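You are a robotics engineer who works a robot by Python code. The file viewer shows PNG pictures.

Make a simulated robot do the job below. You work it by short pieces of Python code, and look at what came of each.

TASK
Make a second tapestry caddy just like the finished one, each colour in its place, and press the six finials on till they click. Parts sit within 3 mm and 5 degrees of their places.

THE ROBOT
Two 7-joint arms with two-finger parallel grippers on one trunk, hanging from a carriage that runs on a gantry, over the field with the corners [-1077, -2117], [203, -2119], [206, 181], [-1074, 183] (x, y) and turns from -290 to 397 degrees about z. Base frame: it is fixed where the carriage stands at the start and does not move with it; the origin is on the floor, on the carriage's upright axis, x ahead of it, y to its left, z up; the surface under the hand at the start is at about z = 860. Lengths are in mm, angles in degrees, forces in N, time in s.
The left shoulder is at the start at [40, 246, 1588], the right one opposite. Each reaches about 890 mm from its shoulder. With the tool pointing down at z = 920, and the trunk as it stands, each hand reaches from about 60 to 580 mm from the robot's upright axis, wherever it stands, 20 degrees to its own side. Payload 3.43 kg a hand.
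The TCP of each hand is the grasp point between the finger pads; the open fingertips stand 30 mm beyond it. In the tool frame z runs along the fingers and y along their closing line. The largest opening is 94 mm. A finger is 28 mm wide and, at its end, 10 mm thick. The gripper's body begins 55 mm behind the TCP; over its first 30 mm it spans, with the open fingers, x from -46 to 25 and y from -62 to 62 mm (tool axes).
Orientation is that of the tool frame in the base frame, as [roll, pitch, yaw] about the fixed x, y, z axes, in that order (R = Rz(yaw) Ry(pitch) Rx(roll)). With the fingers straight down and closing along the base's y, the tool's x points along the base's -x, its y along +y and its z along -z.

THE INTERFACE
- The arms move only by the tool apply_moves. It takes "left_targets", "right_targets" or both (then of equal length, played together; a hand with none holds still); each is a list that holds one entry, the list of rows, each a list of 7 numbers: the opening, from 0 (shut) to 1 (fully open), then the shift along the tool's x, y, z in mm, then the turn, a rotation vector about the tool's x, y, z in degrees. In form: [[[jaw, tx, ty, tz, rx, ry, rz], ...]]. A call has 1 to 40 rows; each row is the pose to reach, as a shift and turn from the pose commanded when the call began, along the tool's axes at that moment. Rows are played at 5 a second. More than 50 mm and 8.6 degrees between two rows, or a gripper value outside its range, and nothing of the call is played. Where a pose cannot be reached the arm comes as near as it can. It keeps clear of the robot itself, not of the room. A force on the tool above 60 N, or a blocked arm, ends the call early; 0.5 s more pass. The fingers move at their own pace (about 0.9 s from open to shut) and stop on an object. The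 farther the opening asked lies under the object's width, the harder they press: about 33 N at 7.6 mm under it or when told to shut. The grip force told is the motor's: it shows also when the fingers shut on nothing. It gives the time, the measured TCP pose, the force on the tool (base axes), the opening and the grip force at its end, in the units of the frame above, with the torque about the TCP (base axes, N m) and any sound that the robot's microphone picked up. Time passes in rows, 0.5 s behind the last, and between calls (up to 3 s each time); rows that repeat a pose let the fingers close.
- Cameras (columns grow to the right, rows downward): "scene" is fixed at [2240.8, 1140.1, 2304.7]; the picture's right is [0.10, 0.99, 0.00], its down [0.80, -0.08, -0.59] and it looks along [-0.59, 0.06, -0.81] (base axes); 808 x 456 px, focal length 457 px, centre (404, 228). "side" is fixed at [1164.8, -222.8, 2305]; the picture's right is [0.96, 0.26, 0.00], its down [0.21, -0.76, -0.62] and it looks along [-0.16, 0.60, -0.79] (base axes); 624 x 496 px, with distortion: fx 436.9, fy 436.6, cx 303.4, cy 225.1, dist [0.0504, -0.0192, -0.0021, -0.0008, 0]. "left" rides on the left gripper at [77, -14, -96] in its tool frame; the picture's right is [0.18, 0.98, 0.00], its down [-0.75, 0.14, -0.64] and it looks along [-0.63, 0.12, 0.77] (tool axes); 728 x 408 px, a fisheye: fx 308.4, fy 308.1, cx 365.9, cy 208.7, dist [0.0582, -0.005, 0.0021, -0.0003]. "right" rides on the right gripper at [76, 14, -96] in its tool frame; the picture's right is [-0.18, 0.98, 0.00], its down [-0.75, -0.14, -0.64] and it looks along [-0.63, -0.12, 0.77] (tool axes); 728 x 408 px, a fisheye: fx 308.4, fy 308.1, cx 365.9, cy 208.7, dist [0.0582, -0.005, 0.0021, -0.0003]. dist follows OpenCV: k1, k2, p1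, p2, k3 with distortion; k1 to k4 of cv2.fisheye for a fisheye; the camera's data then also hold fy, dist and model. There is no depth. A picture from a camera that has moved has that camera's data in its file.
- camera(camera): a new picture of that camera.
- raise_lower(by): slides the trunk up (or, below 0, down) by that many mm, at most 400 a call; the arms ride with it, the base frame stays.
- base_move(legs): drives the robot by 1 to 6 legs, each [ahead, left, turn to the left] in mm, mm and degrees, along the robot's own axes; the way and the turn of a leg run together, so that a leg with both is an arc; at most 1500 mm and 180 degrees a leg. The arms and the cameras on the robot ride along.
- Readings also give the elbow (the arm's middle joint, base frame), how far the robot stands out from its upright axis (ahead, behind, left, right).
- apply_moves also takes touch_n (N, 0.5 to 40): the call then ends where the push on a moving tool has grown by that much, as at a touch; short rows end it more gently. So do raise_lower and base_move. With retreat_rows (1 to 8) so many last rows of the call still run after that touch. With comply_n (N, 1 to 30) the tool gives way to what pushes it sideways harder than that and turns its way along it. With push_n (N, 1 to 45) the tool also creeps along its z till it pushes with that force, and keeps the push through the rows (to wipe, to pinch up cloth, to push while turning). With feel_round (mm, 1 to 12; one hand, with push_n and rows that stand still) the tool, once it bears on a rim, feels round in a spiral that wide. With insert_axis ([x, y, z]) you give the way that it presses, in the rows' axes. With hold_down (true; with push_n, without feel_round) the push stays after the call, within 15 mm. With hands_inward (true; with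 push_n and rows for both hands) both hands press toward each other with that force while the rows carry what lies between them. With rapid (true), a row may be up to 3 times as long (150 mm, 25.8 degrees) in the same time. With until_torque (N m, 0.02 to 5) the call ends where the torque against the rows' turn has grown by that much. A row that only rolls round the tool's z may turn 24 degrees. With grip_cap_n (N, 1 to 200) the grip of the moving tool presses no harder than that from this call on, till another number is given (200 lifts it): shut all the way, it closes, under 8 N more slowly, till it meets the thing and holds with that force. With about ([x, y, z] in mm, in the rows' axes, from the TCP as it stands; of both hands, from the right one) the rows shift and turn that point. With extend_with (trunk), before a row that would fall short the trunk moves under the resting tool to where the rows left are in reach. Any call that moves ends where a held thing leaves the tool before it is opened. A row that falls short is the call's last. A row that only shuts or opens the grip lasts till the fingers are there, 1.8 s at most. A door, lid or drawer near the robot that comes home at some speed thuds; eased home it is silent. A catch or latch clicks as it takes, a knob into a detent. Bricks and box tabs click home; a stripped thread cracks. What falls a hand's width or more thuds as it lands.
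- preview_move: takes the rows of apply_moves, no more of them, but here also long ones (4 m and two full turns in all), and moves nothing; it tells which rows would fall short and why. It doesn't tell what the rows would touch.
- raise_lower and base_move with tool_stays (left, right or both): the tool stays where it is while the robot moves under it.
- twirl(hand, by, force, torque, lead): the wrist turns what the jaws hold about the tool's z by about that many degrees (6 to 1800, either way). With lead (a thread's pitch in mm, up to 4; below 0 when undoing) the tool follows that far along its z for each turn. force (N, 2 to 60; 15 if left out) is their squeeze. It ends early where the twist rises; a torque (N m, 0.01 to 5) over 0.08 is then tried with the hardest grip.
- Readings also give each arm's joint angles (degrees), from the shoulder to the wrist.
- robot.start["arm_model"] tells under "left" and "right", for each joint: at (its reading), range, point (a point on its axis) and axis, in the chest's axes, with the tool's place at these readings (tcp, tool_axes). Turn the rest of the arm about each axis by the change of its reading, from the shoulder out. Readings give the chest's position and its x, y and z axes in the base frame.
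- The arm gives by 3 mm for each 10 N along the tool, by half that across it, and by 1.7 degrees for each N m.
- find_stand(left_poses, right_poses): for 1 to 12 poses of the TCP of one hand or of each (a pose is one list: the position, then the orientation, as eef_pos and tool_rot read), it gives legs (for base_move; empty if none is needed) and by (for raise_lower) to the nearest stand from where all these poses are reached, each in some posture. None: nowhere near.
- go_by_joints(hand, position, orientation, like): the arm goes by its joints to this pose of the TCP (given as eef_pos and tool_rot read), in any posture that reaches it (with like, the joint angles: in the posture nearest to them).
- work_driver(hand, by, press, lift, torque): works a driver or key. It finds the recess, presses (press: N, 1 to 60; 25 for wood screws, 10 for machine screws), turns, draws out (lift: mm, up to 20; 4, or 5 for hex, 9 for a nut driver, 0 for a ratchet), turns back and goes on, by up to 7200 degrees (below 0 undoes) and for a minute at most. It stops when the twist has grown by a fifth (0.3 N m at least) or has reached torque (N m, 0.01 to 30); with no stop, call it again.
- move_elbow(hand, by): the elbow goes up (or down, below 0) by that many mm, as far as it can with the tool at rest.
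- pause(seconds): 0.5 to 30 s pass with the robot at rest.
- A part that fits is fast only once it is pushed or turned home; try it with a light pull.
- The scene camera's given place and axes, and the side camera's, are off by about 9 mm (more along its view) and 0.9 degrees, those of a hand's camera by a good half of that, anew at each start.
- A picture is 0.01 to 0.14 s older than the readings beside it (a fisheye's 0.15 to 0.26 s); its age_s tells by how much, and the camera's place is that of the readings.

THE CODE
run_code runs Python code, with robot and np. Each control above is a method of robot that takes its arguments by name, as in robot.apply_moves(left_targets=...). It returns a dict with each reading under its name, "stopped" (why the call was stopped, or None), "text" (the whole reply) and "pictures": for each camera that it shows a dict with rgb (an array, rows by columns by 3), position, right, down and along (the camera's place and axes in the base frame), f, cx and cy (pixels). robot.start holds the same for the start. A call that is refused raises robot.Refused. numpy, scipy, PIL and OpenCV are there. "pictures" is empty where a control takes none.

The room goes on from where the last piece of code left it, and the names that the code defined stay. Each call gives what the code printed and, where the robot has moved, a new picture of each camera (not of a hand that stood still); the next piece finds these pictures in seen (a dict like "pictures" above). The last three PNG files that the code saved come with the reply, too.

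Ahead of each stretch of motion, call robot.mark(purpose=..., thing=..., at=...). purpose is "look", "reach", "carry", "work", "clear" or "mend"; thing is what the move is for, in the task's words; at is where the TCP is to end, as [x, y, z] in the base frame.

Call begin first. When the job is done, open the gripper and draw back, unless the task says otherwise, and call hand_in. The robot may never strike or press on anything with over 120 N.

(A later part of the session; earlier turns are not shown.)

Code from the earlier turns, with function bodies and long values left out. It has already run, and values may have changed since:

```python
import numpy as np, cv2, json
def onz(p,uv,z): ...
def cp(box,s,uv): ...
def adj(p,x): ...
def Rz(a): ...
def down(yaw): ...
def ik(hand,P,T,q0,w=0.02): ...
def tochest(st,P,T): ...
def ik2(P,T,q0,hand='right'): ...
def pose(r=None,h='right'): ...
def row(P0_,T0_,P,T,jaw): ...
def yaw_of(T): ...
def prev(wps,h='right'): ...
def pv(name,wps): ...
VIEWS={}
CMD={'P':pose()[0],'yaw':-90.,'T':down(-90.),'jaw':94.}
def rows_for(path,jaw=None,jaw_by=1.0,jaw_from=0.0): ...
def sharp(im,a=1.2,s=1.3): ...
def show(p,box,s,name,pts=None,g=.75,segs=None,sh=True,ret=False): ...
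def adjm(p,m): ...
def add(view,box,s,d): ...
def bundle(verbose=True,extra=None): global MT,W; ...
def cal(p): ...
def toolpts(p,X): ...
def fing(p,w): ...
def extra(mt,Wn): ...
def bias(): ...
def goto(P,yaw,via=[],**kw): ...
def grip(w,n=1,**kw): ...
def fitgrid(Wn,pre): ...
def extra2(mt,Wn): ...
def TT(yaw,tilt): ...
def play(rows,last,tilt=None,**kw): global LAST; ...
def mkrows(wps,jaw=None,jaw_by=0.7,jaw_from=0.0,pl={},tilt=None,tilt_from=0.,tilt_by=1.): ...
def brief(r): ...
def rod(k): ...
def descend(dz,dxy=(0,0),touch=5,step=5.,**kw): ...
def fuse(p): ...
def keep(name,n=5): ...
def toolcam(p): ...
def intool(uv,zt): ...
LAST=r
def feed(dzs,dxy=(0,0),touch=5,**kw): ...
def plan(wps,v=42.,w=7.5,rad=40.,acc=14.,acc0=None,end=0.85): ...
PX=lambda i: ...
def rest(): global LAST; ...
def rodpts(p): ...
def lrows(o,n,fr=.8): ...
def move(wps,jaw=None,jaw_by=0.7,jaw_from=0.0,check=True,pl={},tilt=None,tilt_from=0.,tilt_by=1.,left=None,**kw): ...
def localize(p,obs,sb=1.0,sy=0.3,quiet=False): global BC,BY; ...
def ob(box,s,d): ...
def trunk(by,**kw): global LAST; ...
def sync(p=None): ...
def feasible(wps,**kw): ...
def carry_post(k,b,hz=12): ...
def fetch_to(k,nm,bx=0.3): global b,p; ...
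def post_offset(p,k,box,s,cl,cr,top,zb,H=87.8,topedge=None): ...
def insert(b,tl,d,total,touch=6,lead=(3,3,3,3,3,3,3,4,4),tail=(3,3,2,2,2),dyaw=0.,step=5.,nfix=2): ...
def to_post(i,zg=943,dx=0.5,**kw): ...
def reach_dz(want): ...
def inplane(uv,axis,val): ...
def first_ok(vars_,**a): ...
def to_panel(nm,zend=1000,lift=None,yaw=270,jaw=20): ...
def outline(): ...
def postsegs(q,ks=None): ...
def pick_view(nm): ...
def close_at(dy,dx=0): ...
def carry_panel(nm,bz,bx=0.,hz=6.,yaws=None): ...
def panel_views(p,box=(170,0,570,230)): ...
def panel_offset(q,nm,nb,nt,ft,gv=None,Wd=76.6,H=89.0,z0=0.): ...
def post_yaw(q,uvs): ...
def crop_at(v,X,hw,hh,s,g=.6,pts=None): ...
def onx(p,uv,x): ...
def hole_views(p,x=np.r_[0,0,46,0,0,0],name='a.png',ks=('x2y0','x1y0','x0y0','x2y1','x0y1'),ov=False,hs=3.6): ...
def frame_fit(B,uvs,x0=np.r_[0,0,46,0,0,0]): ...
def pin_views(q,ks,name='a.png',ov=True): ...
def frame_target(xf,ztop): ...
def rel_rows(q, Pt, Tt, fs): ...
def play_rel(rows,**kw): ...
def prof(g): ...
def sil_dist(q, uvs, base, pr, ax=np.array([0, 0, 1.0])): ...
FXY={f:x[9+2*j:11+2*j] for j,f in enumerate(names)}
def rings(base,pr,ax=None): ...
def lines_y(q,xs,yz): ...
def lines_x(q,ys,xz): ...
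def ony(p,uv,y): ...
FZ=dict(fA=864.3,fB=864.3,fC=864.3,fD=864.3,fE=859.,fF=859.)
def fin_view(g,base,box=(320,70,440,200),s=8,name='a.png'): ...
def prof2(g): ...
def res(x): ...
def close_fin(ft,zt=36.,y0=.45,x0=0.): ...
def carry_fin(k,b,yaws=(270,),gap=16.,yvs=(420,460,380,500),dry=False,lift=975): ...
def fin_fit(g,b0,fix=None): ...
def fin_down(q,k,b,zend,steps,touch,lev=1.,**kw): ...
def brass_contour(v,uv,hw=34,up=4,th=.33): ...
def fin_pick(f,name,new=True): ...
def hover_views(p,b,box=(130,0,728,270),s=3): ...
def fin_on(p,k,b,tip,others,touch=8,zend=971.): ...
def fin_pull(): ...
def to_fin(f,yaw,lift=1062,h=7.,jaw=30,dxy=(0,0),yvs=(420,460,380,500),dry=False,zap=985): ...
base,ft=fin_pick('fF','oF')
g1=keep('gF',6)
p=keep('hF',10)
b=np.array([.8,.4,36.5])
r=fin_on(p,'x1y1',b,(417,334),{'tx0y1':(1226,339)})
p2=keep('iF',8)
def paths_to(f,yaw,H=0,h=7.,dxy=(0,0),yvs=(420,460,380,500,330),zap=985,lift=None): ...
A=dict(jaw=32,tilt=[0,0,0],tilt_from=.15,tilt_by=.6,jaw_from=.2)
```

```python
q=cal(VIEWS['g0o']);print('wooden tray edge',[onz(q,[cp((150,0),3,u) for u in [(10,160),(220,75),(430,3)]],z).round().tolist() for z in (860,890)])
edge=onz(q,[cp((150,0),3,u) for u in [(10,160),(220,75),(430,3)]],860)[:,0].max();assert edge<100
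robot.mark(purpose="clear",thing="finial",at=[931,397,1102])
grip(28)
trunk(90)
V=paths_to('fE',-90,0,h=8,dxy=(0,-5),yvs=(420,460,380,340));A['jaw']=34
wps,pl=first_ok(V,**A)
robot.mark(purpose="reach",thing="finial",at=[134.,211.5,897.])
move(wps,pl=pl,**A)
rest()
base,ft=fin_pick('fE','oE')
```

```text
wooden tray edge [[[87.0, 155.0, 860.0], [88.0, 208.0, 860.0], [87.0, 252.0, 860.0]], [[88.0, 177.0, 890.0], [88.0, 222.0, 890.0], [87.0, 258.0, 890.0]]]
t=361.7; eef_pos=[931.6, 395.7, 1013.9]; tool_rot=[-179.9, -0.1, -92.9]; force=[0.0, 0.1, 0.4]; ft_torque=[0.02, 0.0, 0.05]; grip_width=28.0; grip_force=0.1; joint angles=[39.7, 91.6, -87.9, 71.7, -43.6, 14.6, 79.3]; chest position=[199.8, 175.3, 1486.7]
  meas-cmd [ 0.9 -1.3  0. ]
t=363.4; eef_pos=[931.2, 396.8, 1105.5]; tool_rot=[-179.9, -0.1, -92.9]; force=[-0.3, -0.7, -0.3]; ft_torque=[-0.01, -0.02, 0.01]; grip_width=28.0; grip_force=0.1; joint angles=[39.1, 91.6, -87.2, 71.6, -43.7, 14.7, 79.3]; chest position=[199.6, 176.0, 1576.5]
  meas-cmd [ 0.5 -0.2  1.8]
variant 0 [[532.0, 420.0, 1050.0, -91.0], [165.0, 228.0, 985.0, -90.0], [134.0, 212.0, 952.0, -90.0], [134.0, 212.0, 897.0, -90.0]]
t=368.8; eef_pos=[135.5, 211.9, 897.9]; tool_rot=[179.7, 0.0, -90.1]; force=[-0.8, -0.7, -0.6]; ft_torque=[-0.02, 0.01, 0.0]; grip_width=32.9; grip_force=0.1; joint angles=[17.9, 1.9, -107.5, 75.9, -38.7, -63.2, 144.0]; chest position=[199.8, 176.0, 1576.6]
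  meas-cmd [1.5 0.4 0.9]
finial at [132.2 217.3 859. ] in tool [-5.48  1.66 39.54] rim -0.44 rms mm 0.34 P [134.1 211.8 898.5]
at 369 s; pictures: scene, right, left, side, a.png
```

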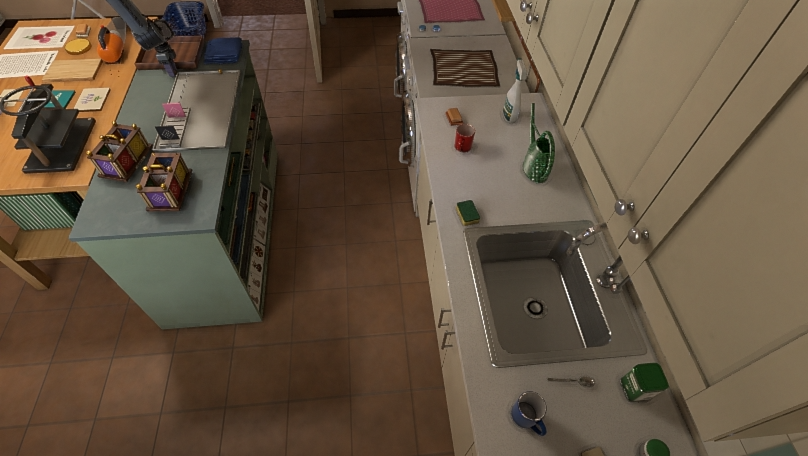

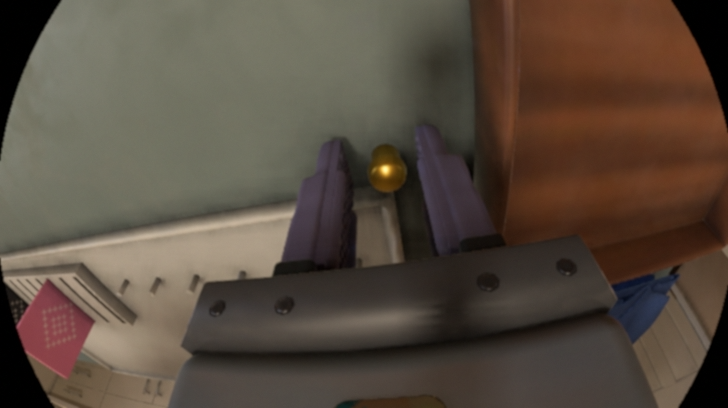

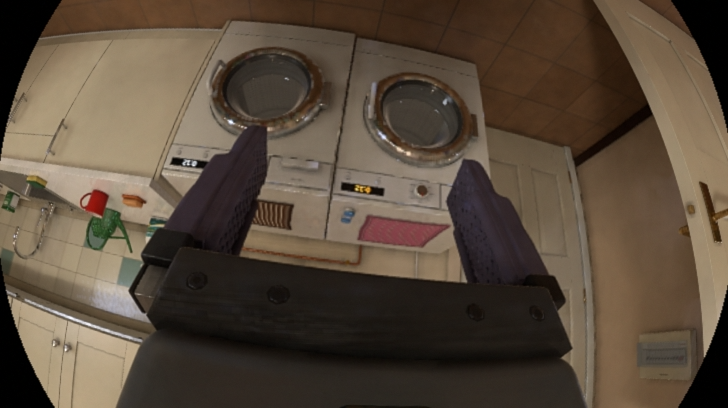

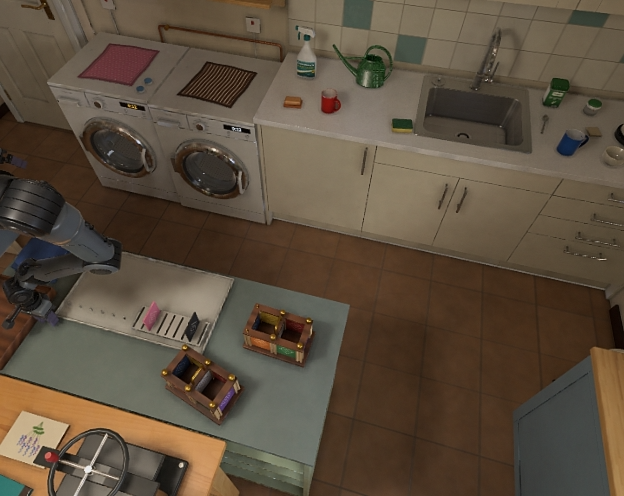

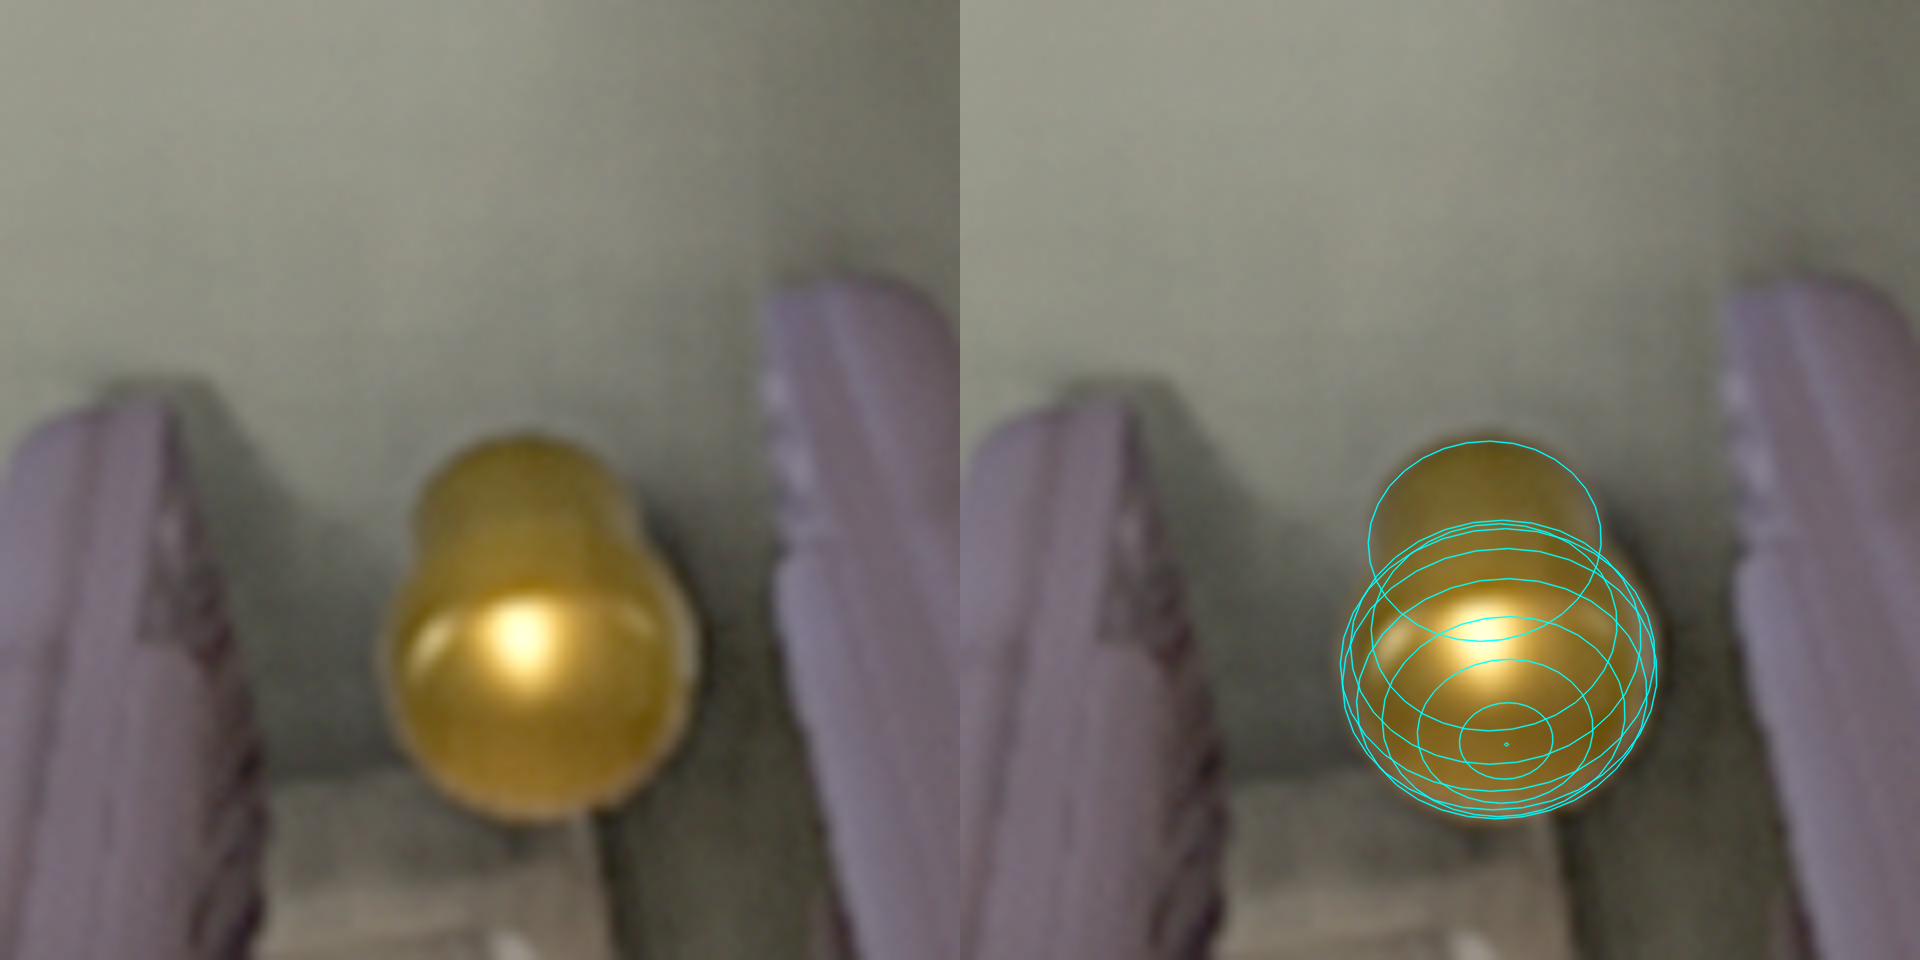

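```python
close_fin(ft,zt=36.5,x0=-4.5)
g1=keep('gE',6);b=g1['T'].T@(base-g1['P']);print('foot in tool',b.round(2));b[1]=.4
fin_view(g1,base,box=(320,90,440,210),name='c.png')
carry_fin('x0y0',b,yvs=(330,380,420,460),lift=975)
rest()
p=keep('hE',10)
hover_views(p,b,box=(130,0,728,270))
```

```text
t=371.2; eef_pos=[133.1, 212.9, 895.3]; tool_rot=[179.7, -0.1, -90.0]; force=[0.6, -1.1, -0.5]; ft_torque=[0.04, -0.01, 0.03]; grip_width=16.9; grip_force=32.9; joint angles=[17.9, 1.5, -107.6, 75.1, -38.3, -62.6, 143.5]; chest position=[199.8, 176.0, 1576.5]
  meas-cmd [0.3 0.4 1.3]
foot in tool [-4.85 -0.02 37.  ]
variant 0 [[133.0, 212.0, 975.0, -90.0], [484.0, 330.0, 1044.0, -91.0], [765.0, 311.0, 1054.0, -93.0], [835.0, 306.0, 1052.0, -93.0], [835.0, 306.0, 1039.0, -93.0]]
t=376.4; eef_pos=[835.5, 306.2, 1039.5]; tool_rot=[179.9, 0.2, -92.9]; force=[0.1, -0.9, 0.0]; ft_torque=[0.0, 0.0, -0.01]; grip_width=16.8; grip_force=33.3; joint angles=[6.4, 95.1, -79.5, 92.1, -16.6, 3.2, 93.0]; chest position=[199.7, 176.0, 1576.3]
  meas-cmd [ 0.1 -0.2  0.5]
at 377 s; pictures: scene, right, side, c.png, a.png, b.png
```

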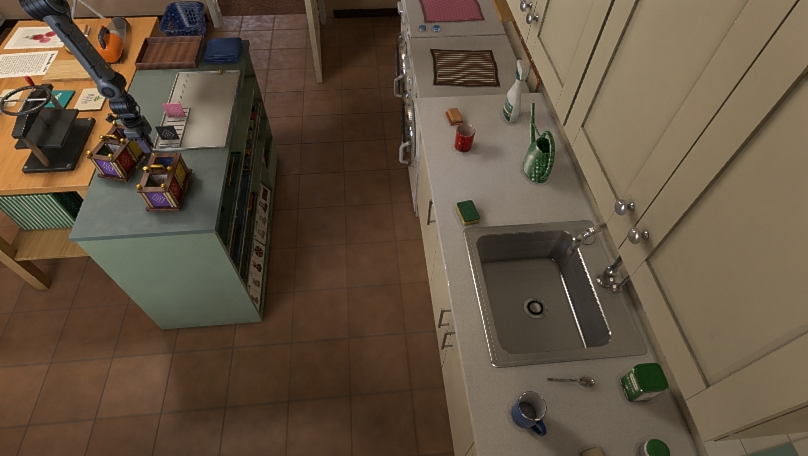

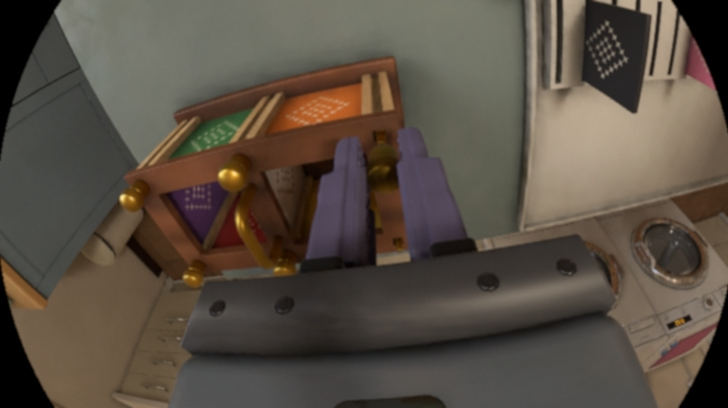

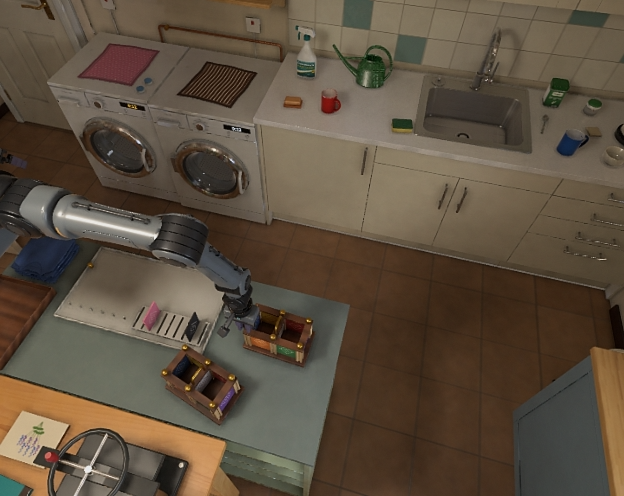

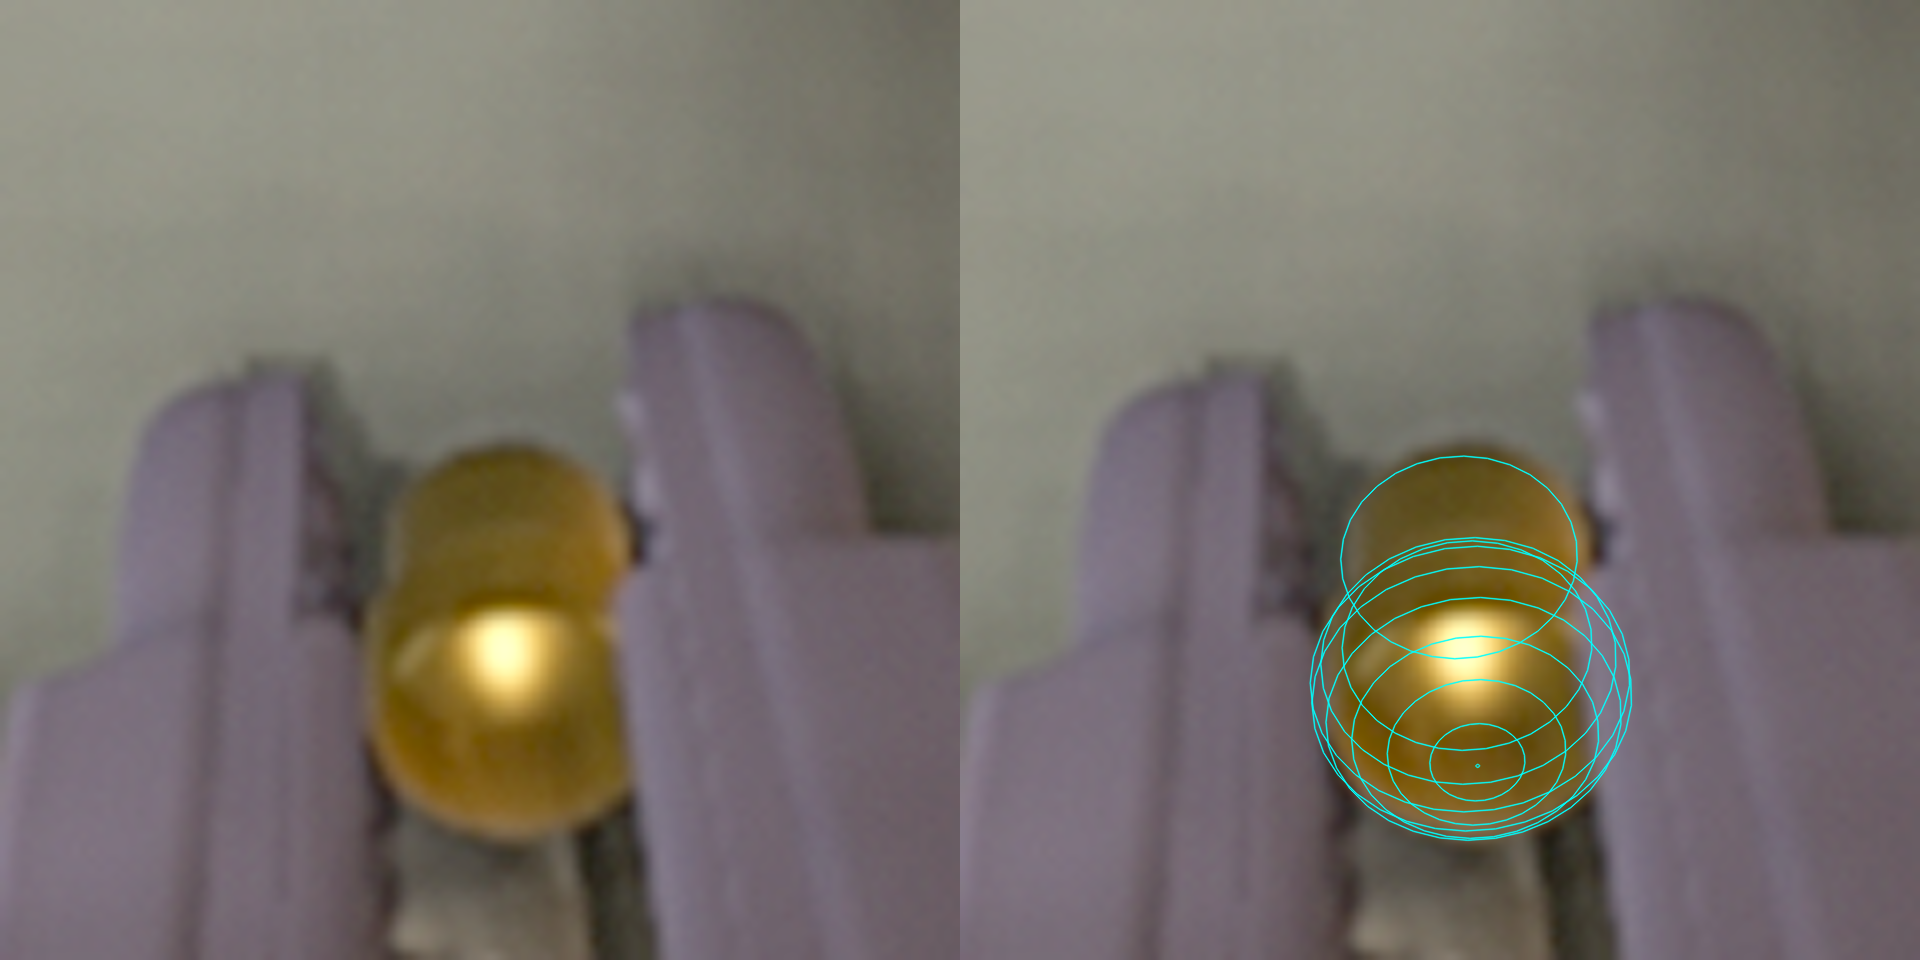

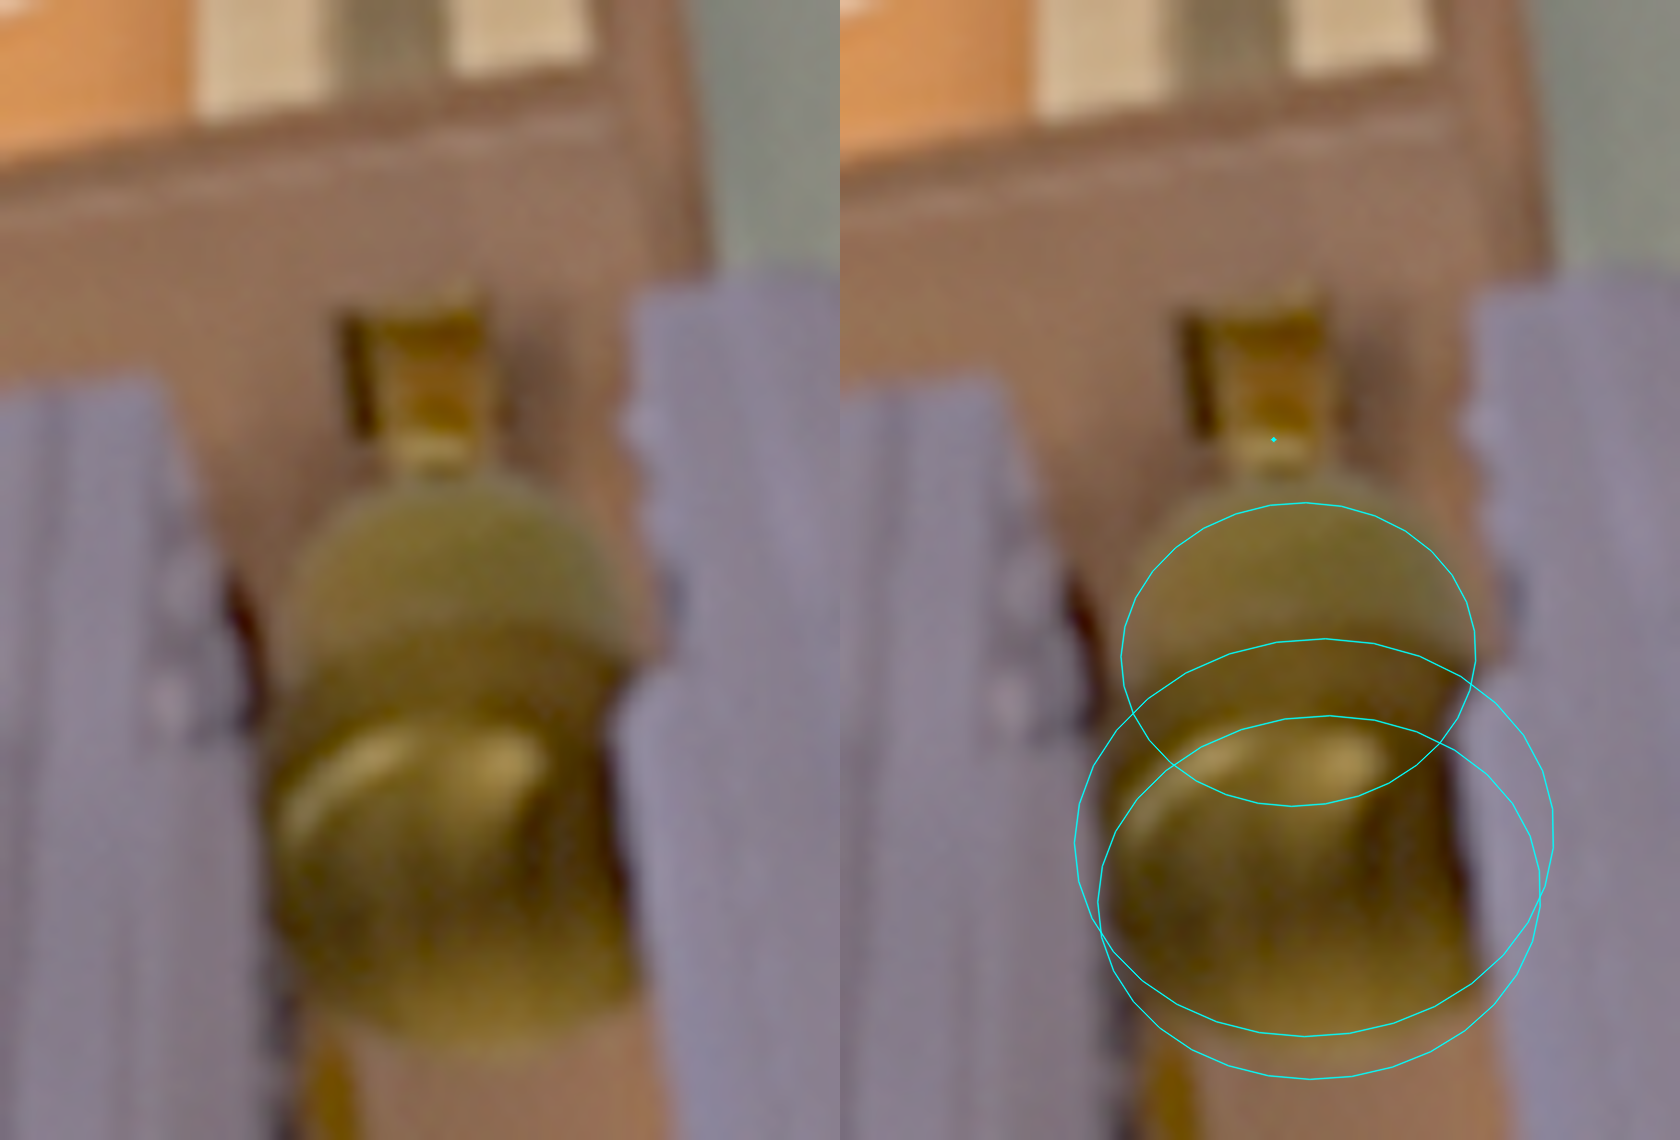

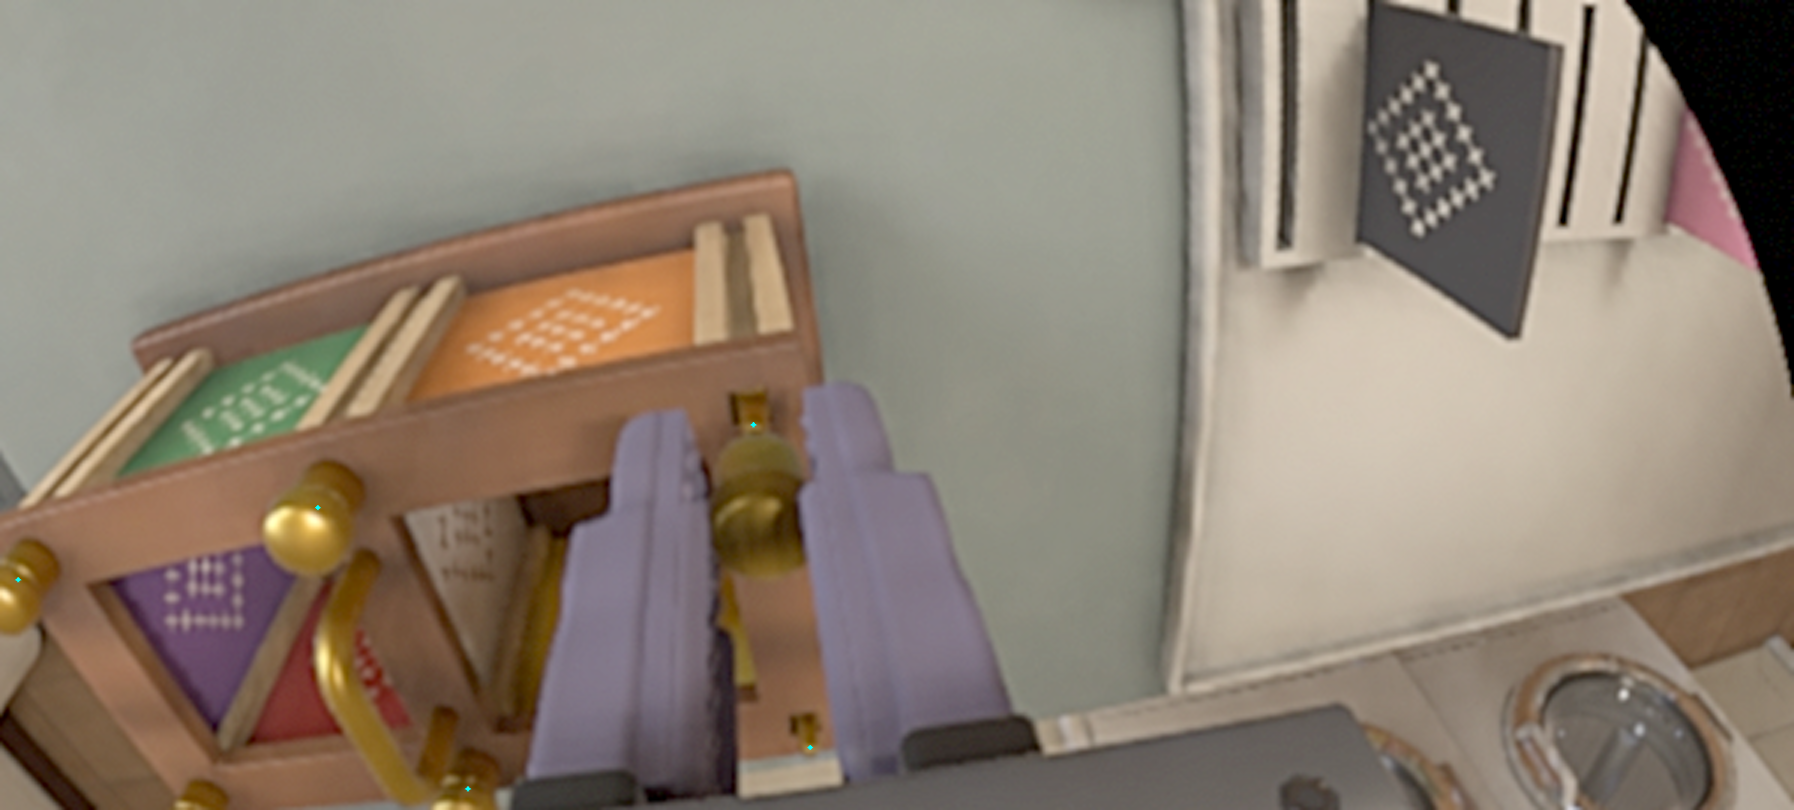

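```python
b=np.array([-3.85,.4,37.2])
r=fin_on(p,'x0y0',b,(438,454),{'tx0y1':(810,748)})
if 'snap' in r['text'] or 'click' in r['text']:
    sync();fin_pull()
else: rest()
p2=keep('iE',8);hover_views(p2,b)
to_fin('fA',0,h=9,dxy=(7.5,0),yvs=(420,460,380,500),jaw=32,dry=True,lift=1050)
```

```text
pose fix [ 0.   -0.01  0.04  0.01 -0.    0.  ] base shift [-0.01  0.67 -0.04] -> [927.4 352.2] -3.04 resid px [ 0.   0.3 -0.  -0.2]
pin seen - model [0.  0.1]
foot off [-0.16 -1.31 16.21]
t=380.0; eef_pos=[835.3, 308.5, 1014.0]; tool_rot=[179.8, -0.1, -93.1]; force=[0.3, 0.2, 0.0]; ft_torque=[0.0, -0.02, 0.01]; grip_width=16.8; grip_force=33.2; joint angles=[6.2, 90.7, -79.0, 87.5, -17.4, 3.3, 92.1]; chest position=[199.8, 176.0, 1576.2]
  >> stopped in row 13 (right hand): the force on the tool changed by as much as was asked; the commanded pose now lies on the row's line, as far along as the tool got ['heard: snap', "stopped in row 13 (right hand): the force on the tool changed by as much as was asked; the commanded pose now lies on the row's line, as far along as the tool got"]
  (command reset to the measured place; was off by [-0.2  0.8  6.2] )
foot now [ -0.2   0.2 976.8]
t=380.7; eef_pos=[835.3, 308.5, 1014.0]; tool_rot=[179.9, -0.1, -93.1]; force=[0.4, 0.0, -2.9]; ft_torque=[0.03, -0.04, -0.04]; grip_width=16.8; grip_force=32.8; joint angles=[6.2, 90.7, -79.0, 87.5, -17.4, 3.2, 92.1]; chest position=[199.7, 176.0, 1576.2]
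  meas-cmd [-0.  -0.  -1.4]
rose 0.0 pull [1.23, 0.16, -2.95]
variant 0 [[835.0, 309.0, 1050.0, -93.0], [495.0, 420.0, 1045.0, -47.0], [189.0, 445.0, 985.0, 0.0], [154.0, 447.0, 958.0, 0.0], [154.0, 447.0, 903.0, 0.0]]
at 381 s; pictures: scene, right, side, a.png, b.png
```

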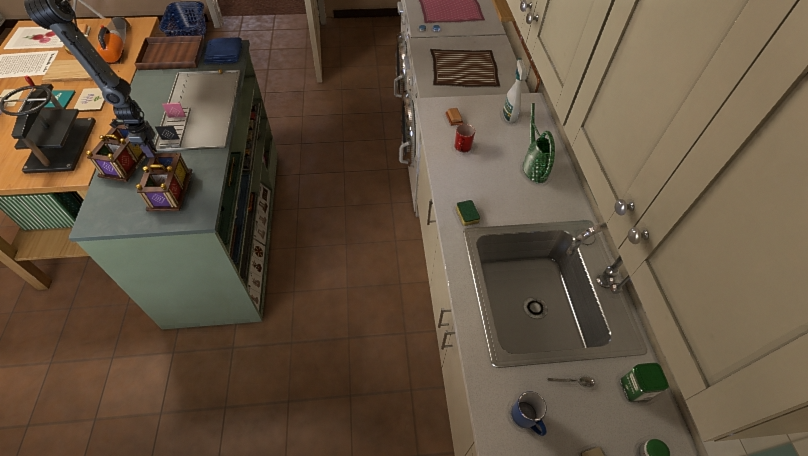

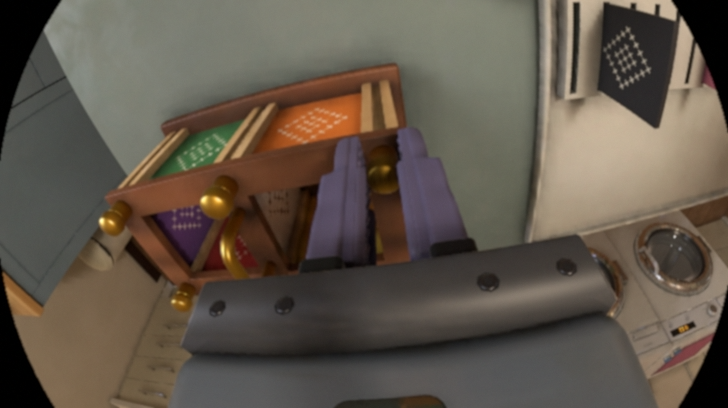

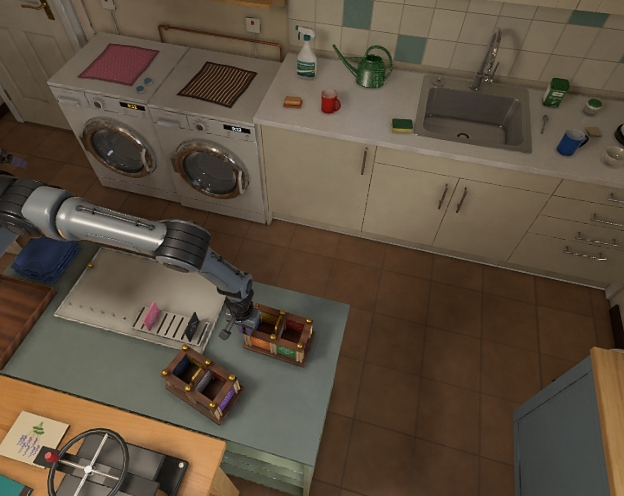

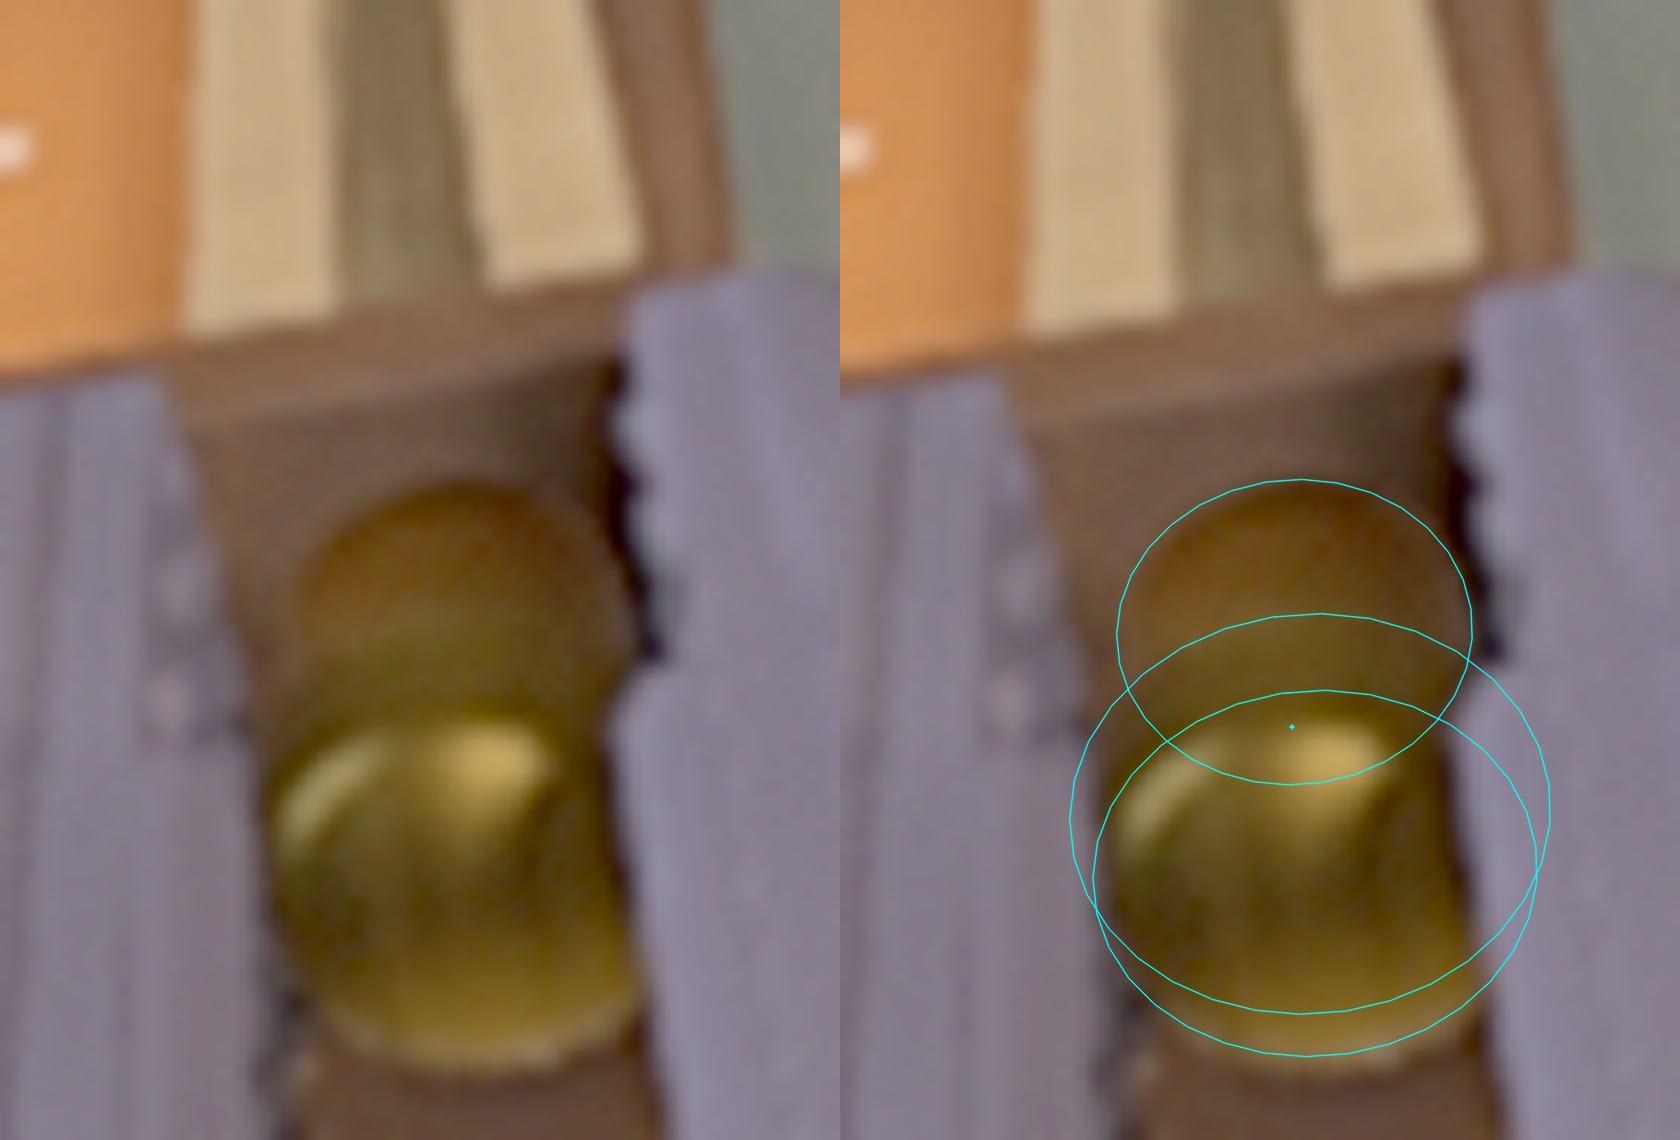

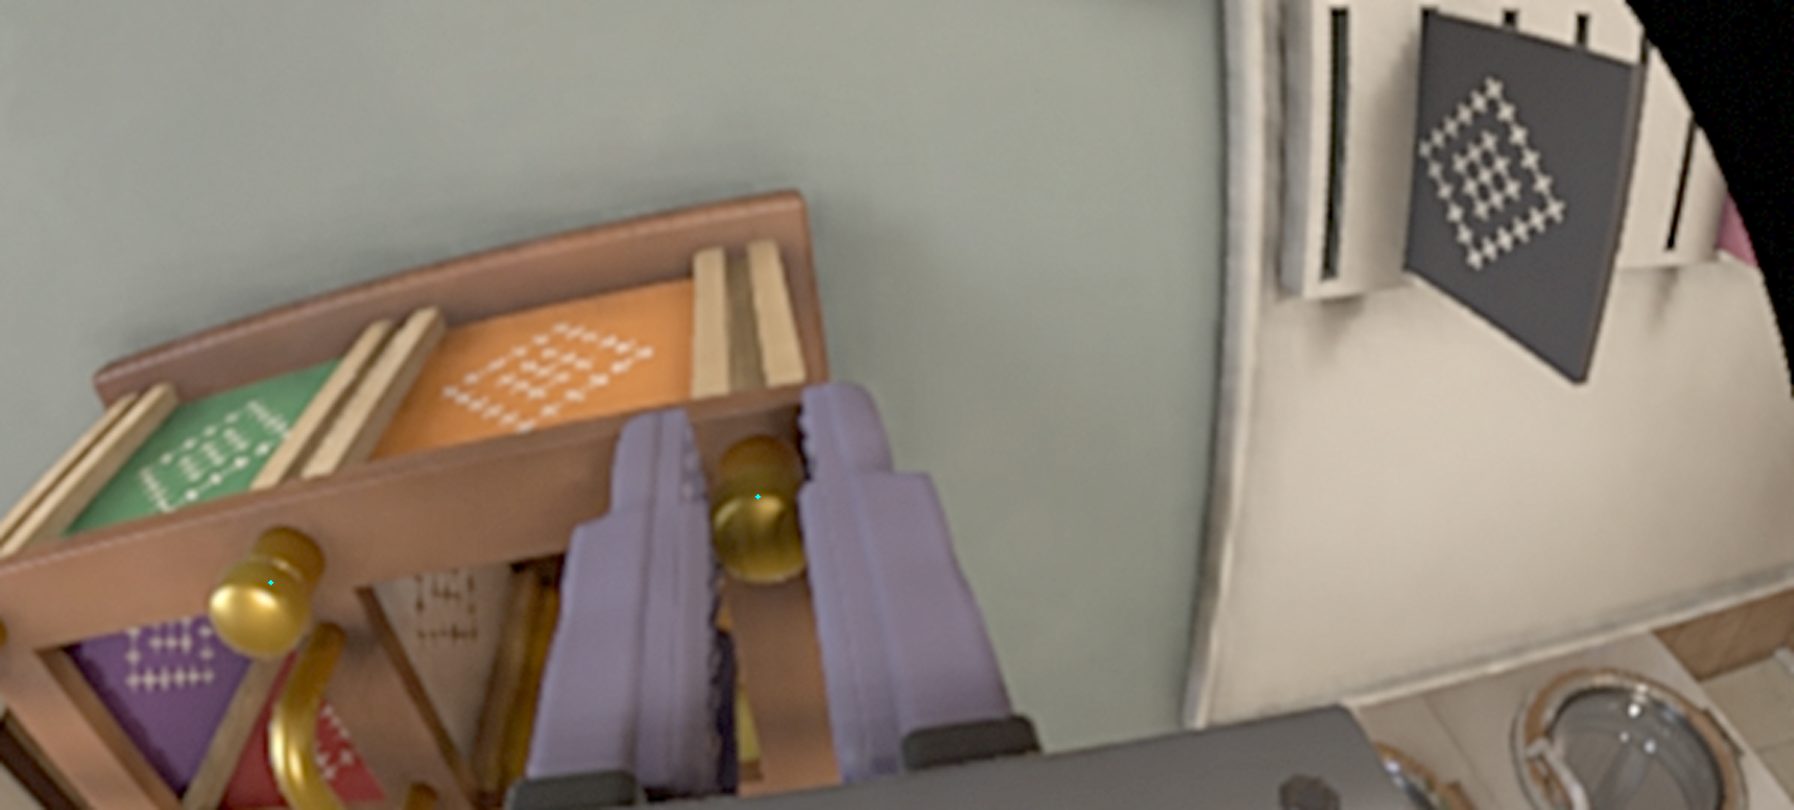

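```python
robot.mark(purpose="clear",thing="finial",at=[835,308,1060])
grip(28)
to_fin('fA',0,h=9.5,dxy=(7.,0),yvs=(420,460,380,500),jaw=33,lift=1060)
rest()
base,ft=fin_pick('fA','oA')
```

```text
t=381.5; eef_pos=[834.9, 308.2, 1015.2]; tool_rot=[179.9, -0.1, -93.1]; force=[0.9, 1.8, 0.9]; ft_torque=[0.01, 0.01, -0.03]; grip_width=27.8; grip_force=0.1; joint angles=[6.3, 90.8, -79.0, 87.7, -17.4, 3.2, 92.2]; chest position=[199.7, 176.0, 1576.3]
  meas-cmd [-0.4 -0.3 -0.2]
variant 0 [[835.0, 309.0, 1060.0, -93.0], [494.0, 420.0, 1045.0, -47.0], [188.0, 445.0, 985.0, 0.0], [154.0, 447.0, 959.0, 0.0], [154.0, 447.0, 904.0, 0.0]]
t=386.3; eef_pos=[154.3, 444.6, 900.1]; tool_rot=[-179.9, -0.3, 0.1]; force=[0.0, 0.3, 0.0]; ft_torque=[0.02, 0.03, 0.02]; grip_width=33.0; grip_force=0.1; joint angles=[32.2, 1.7, -90.9, 61.7, -51.4, -47.0, 43.1]; chest position=[199.8, 176.0, 1576.7]
  meas-cmd [ 0.7 -2.7 -3.7]
finial at [145.8 448.5 864.3] in tool [-8.86 -4.17 36.47] rim -0.51 rms mm 0.34 P [154.5 444.3 900.8]
at 387 s; pictures: scene, right, side, a.png
```

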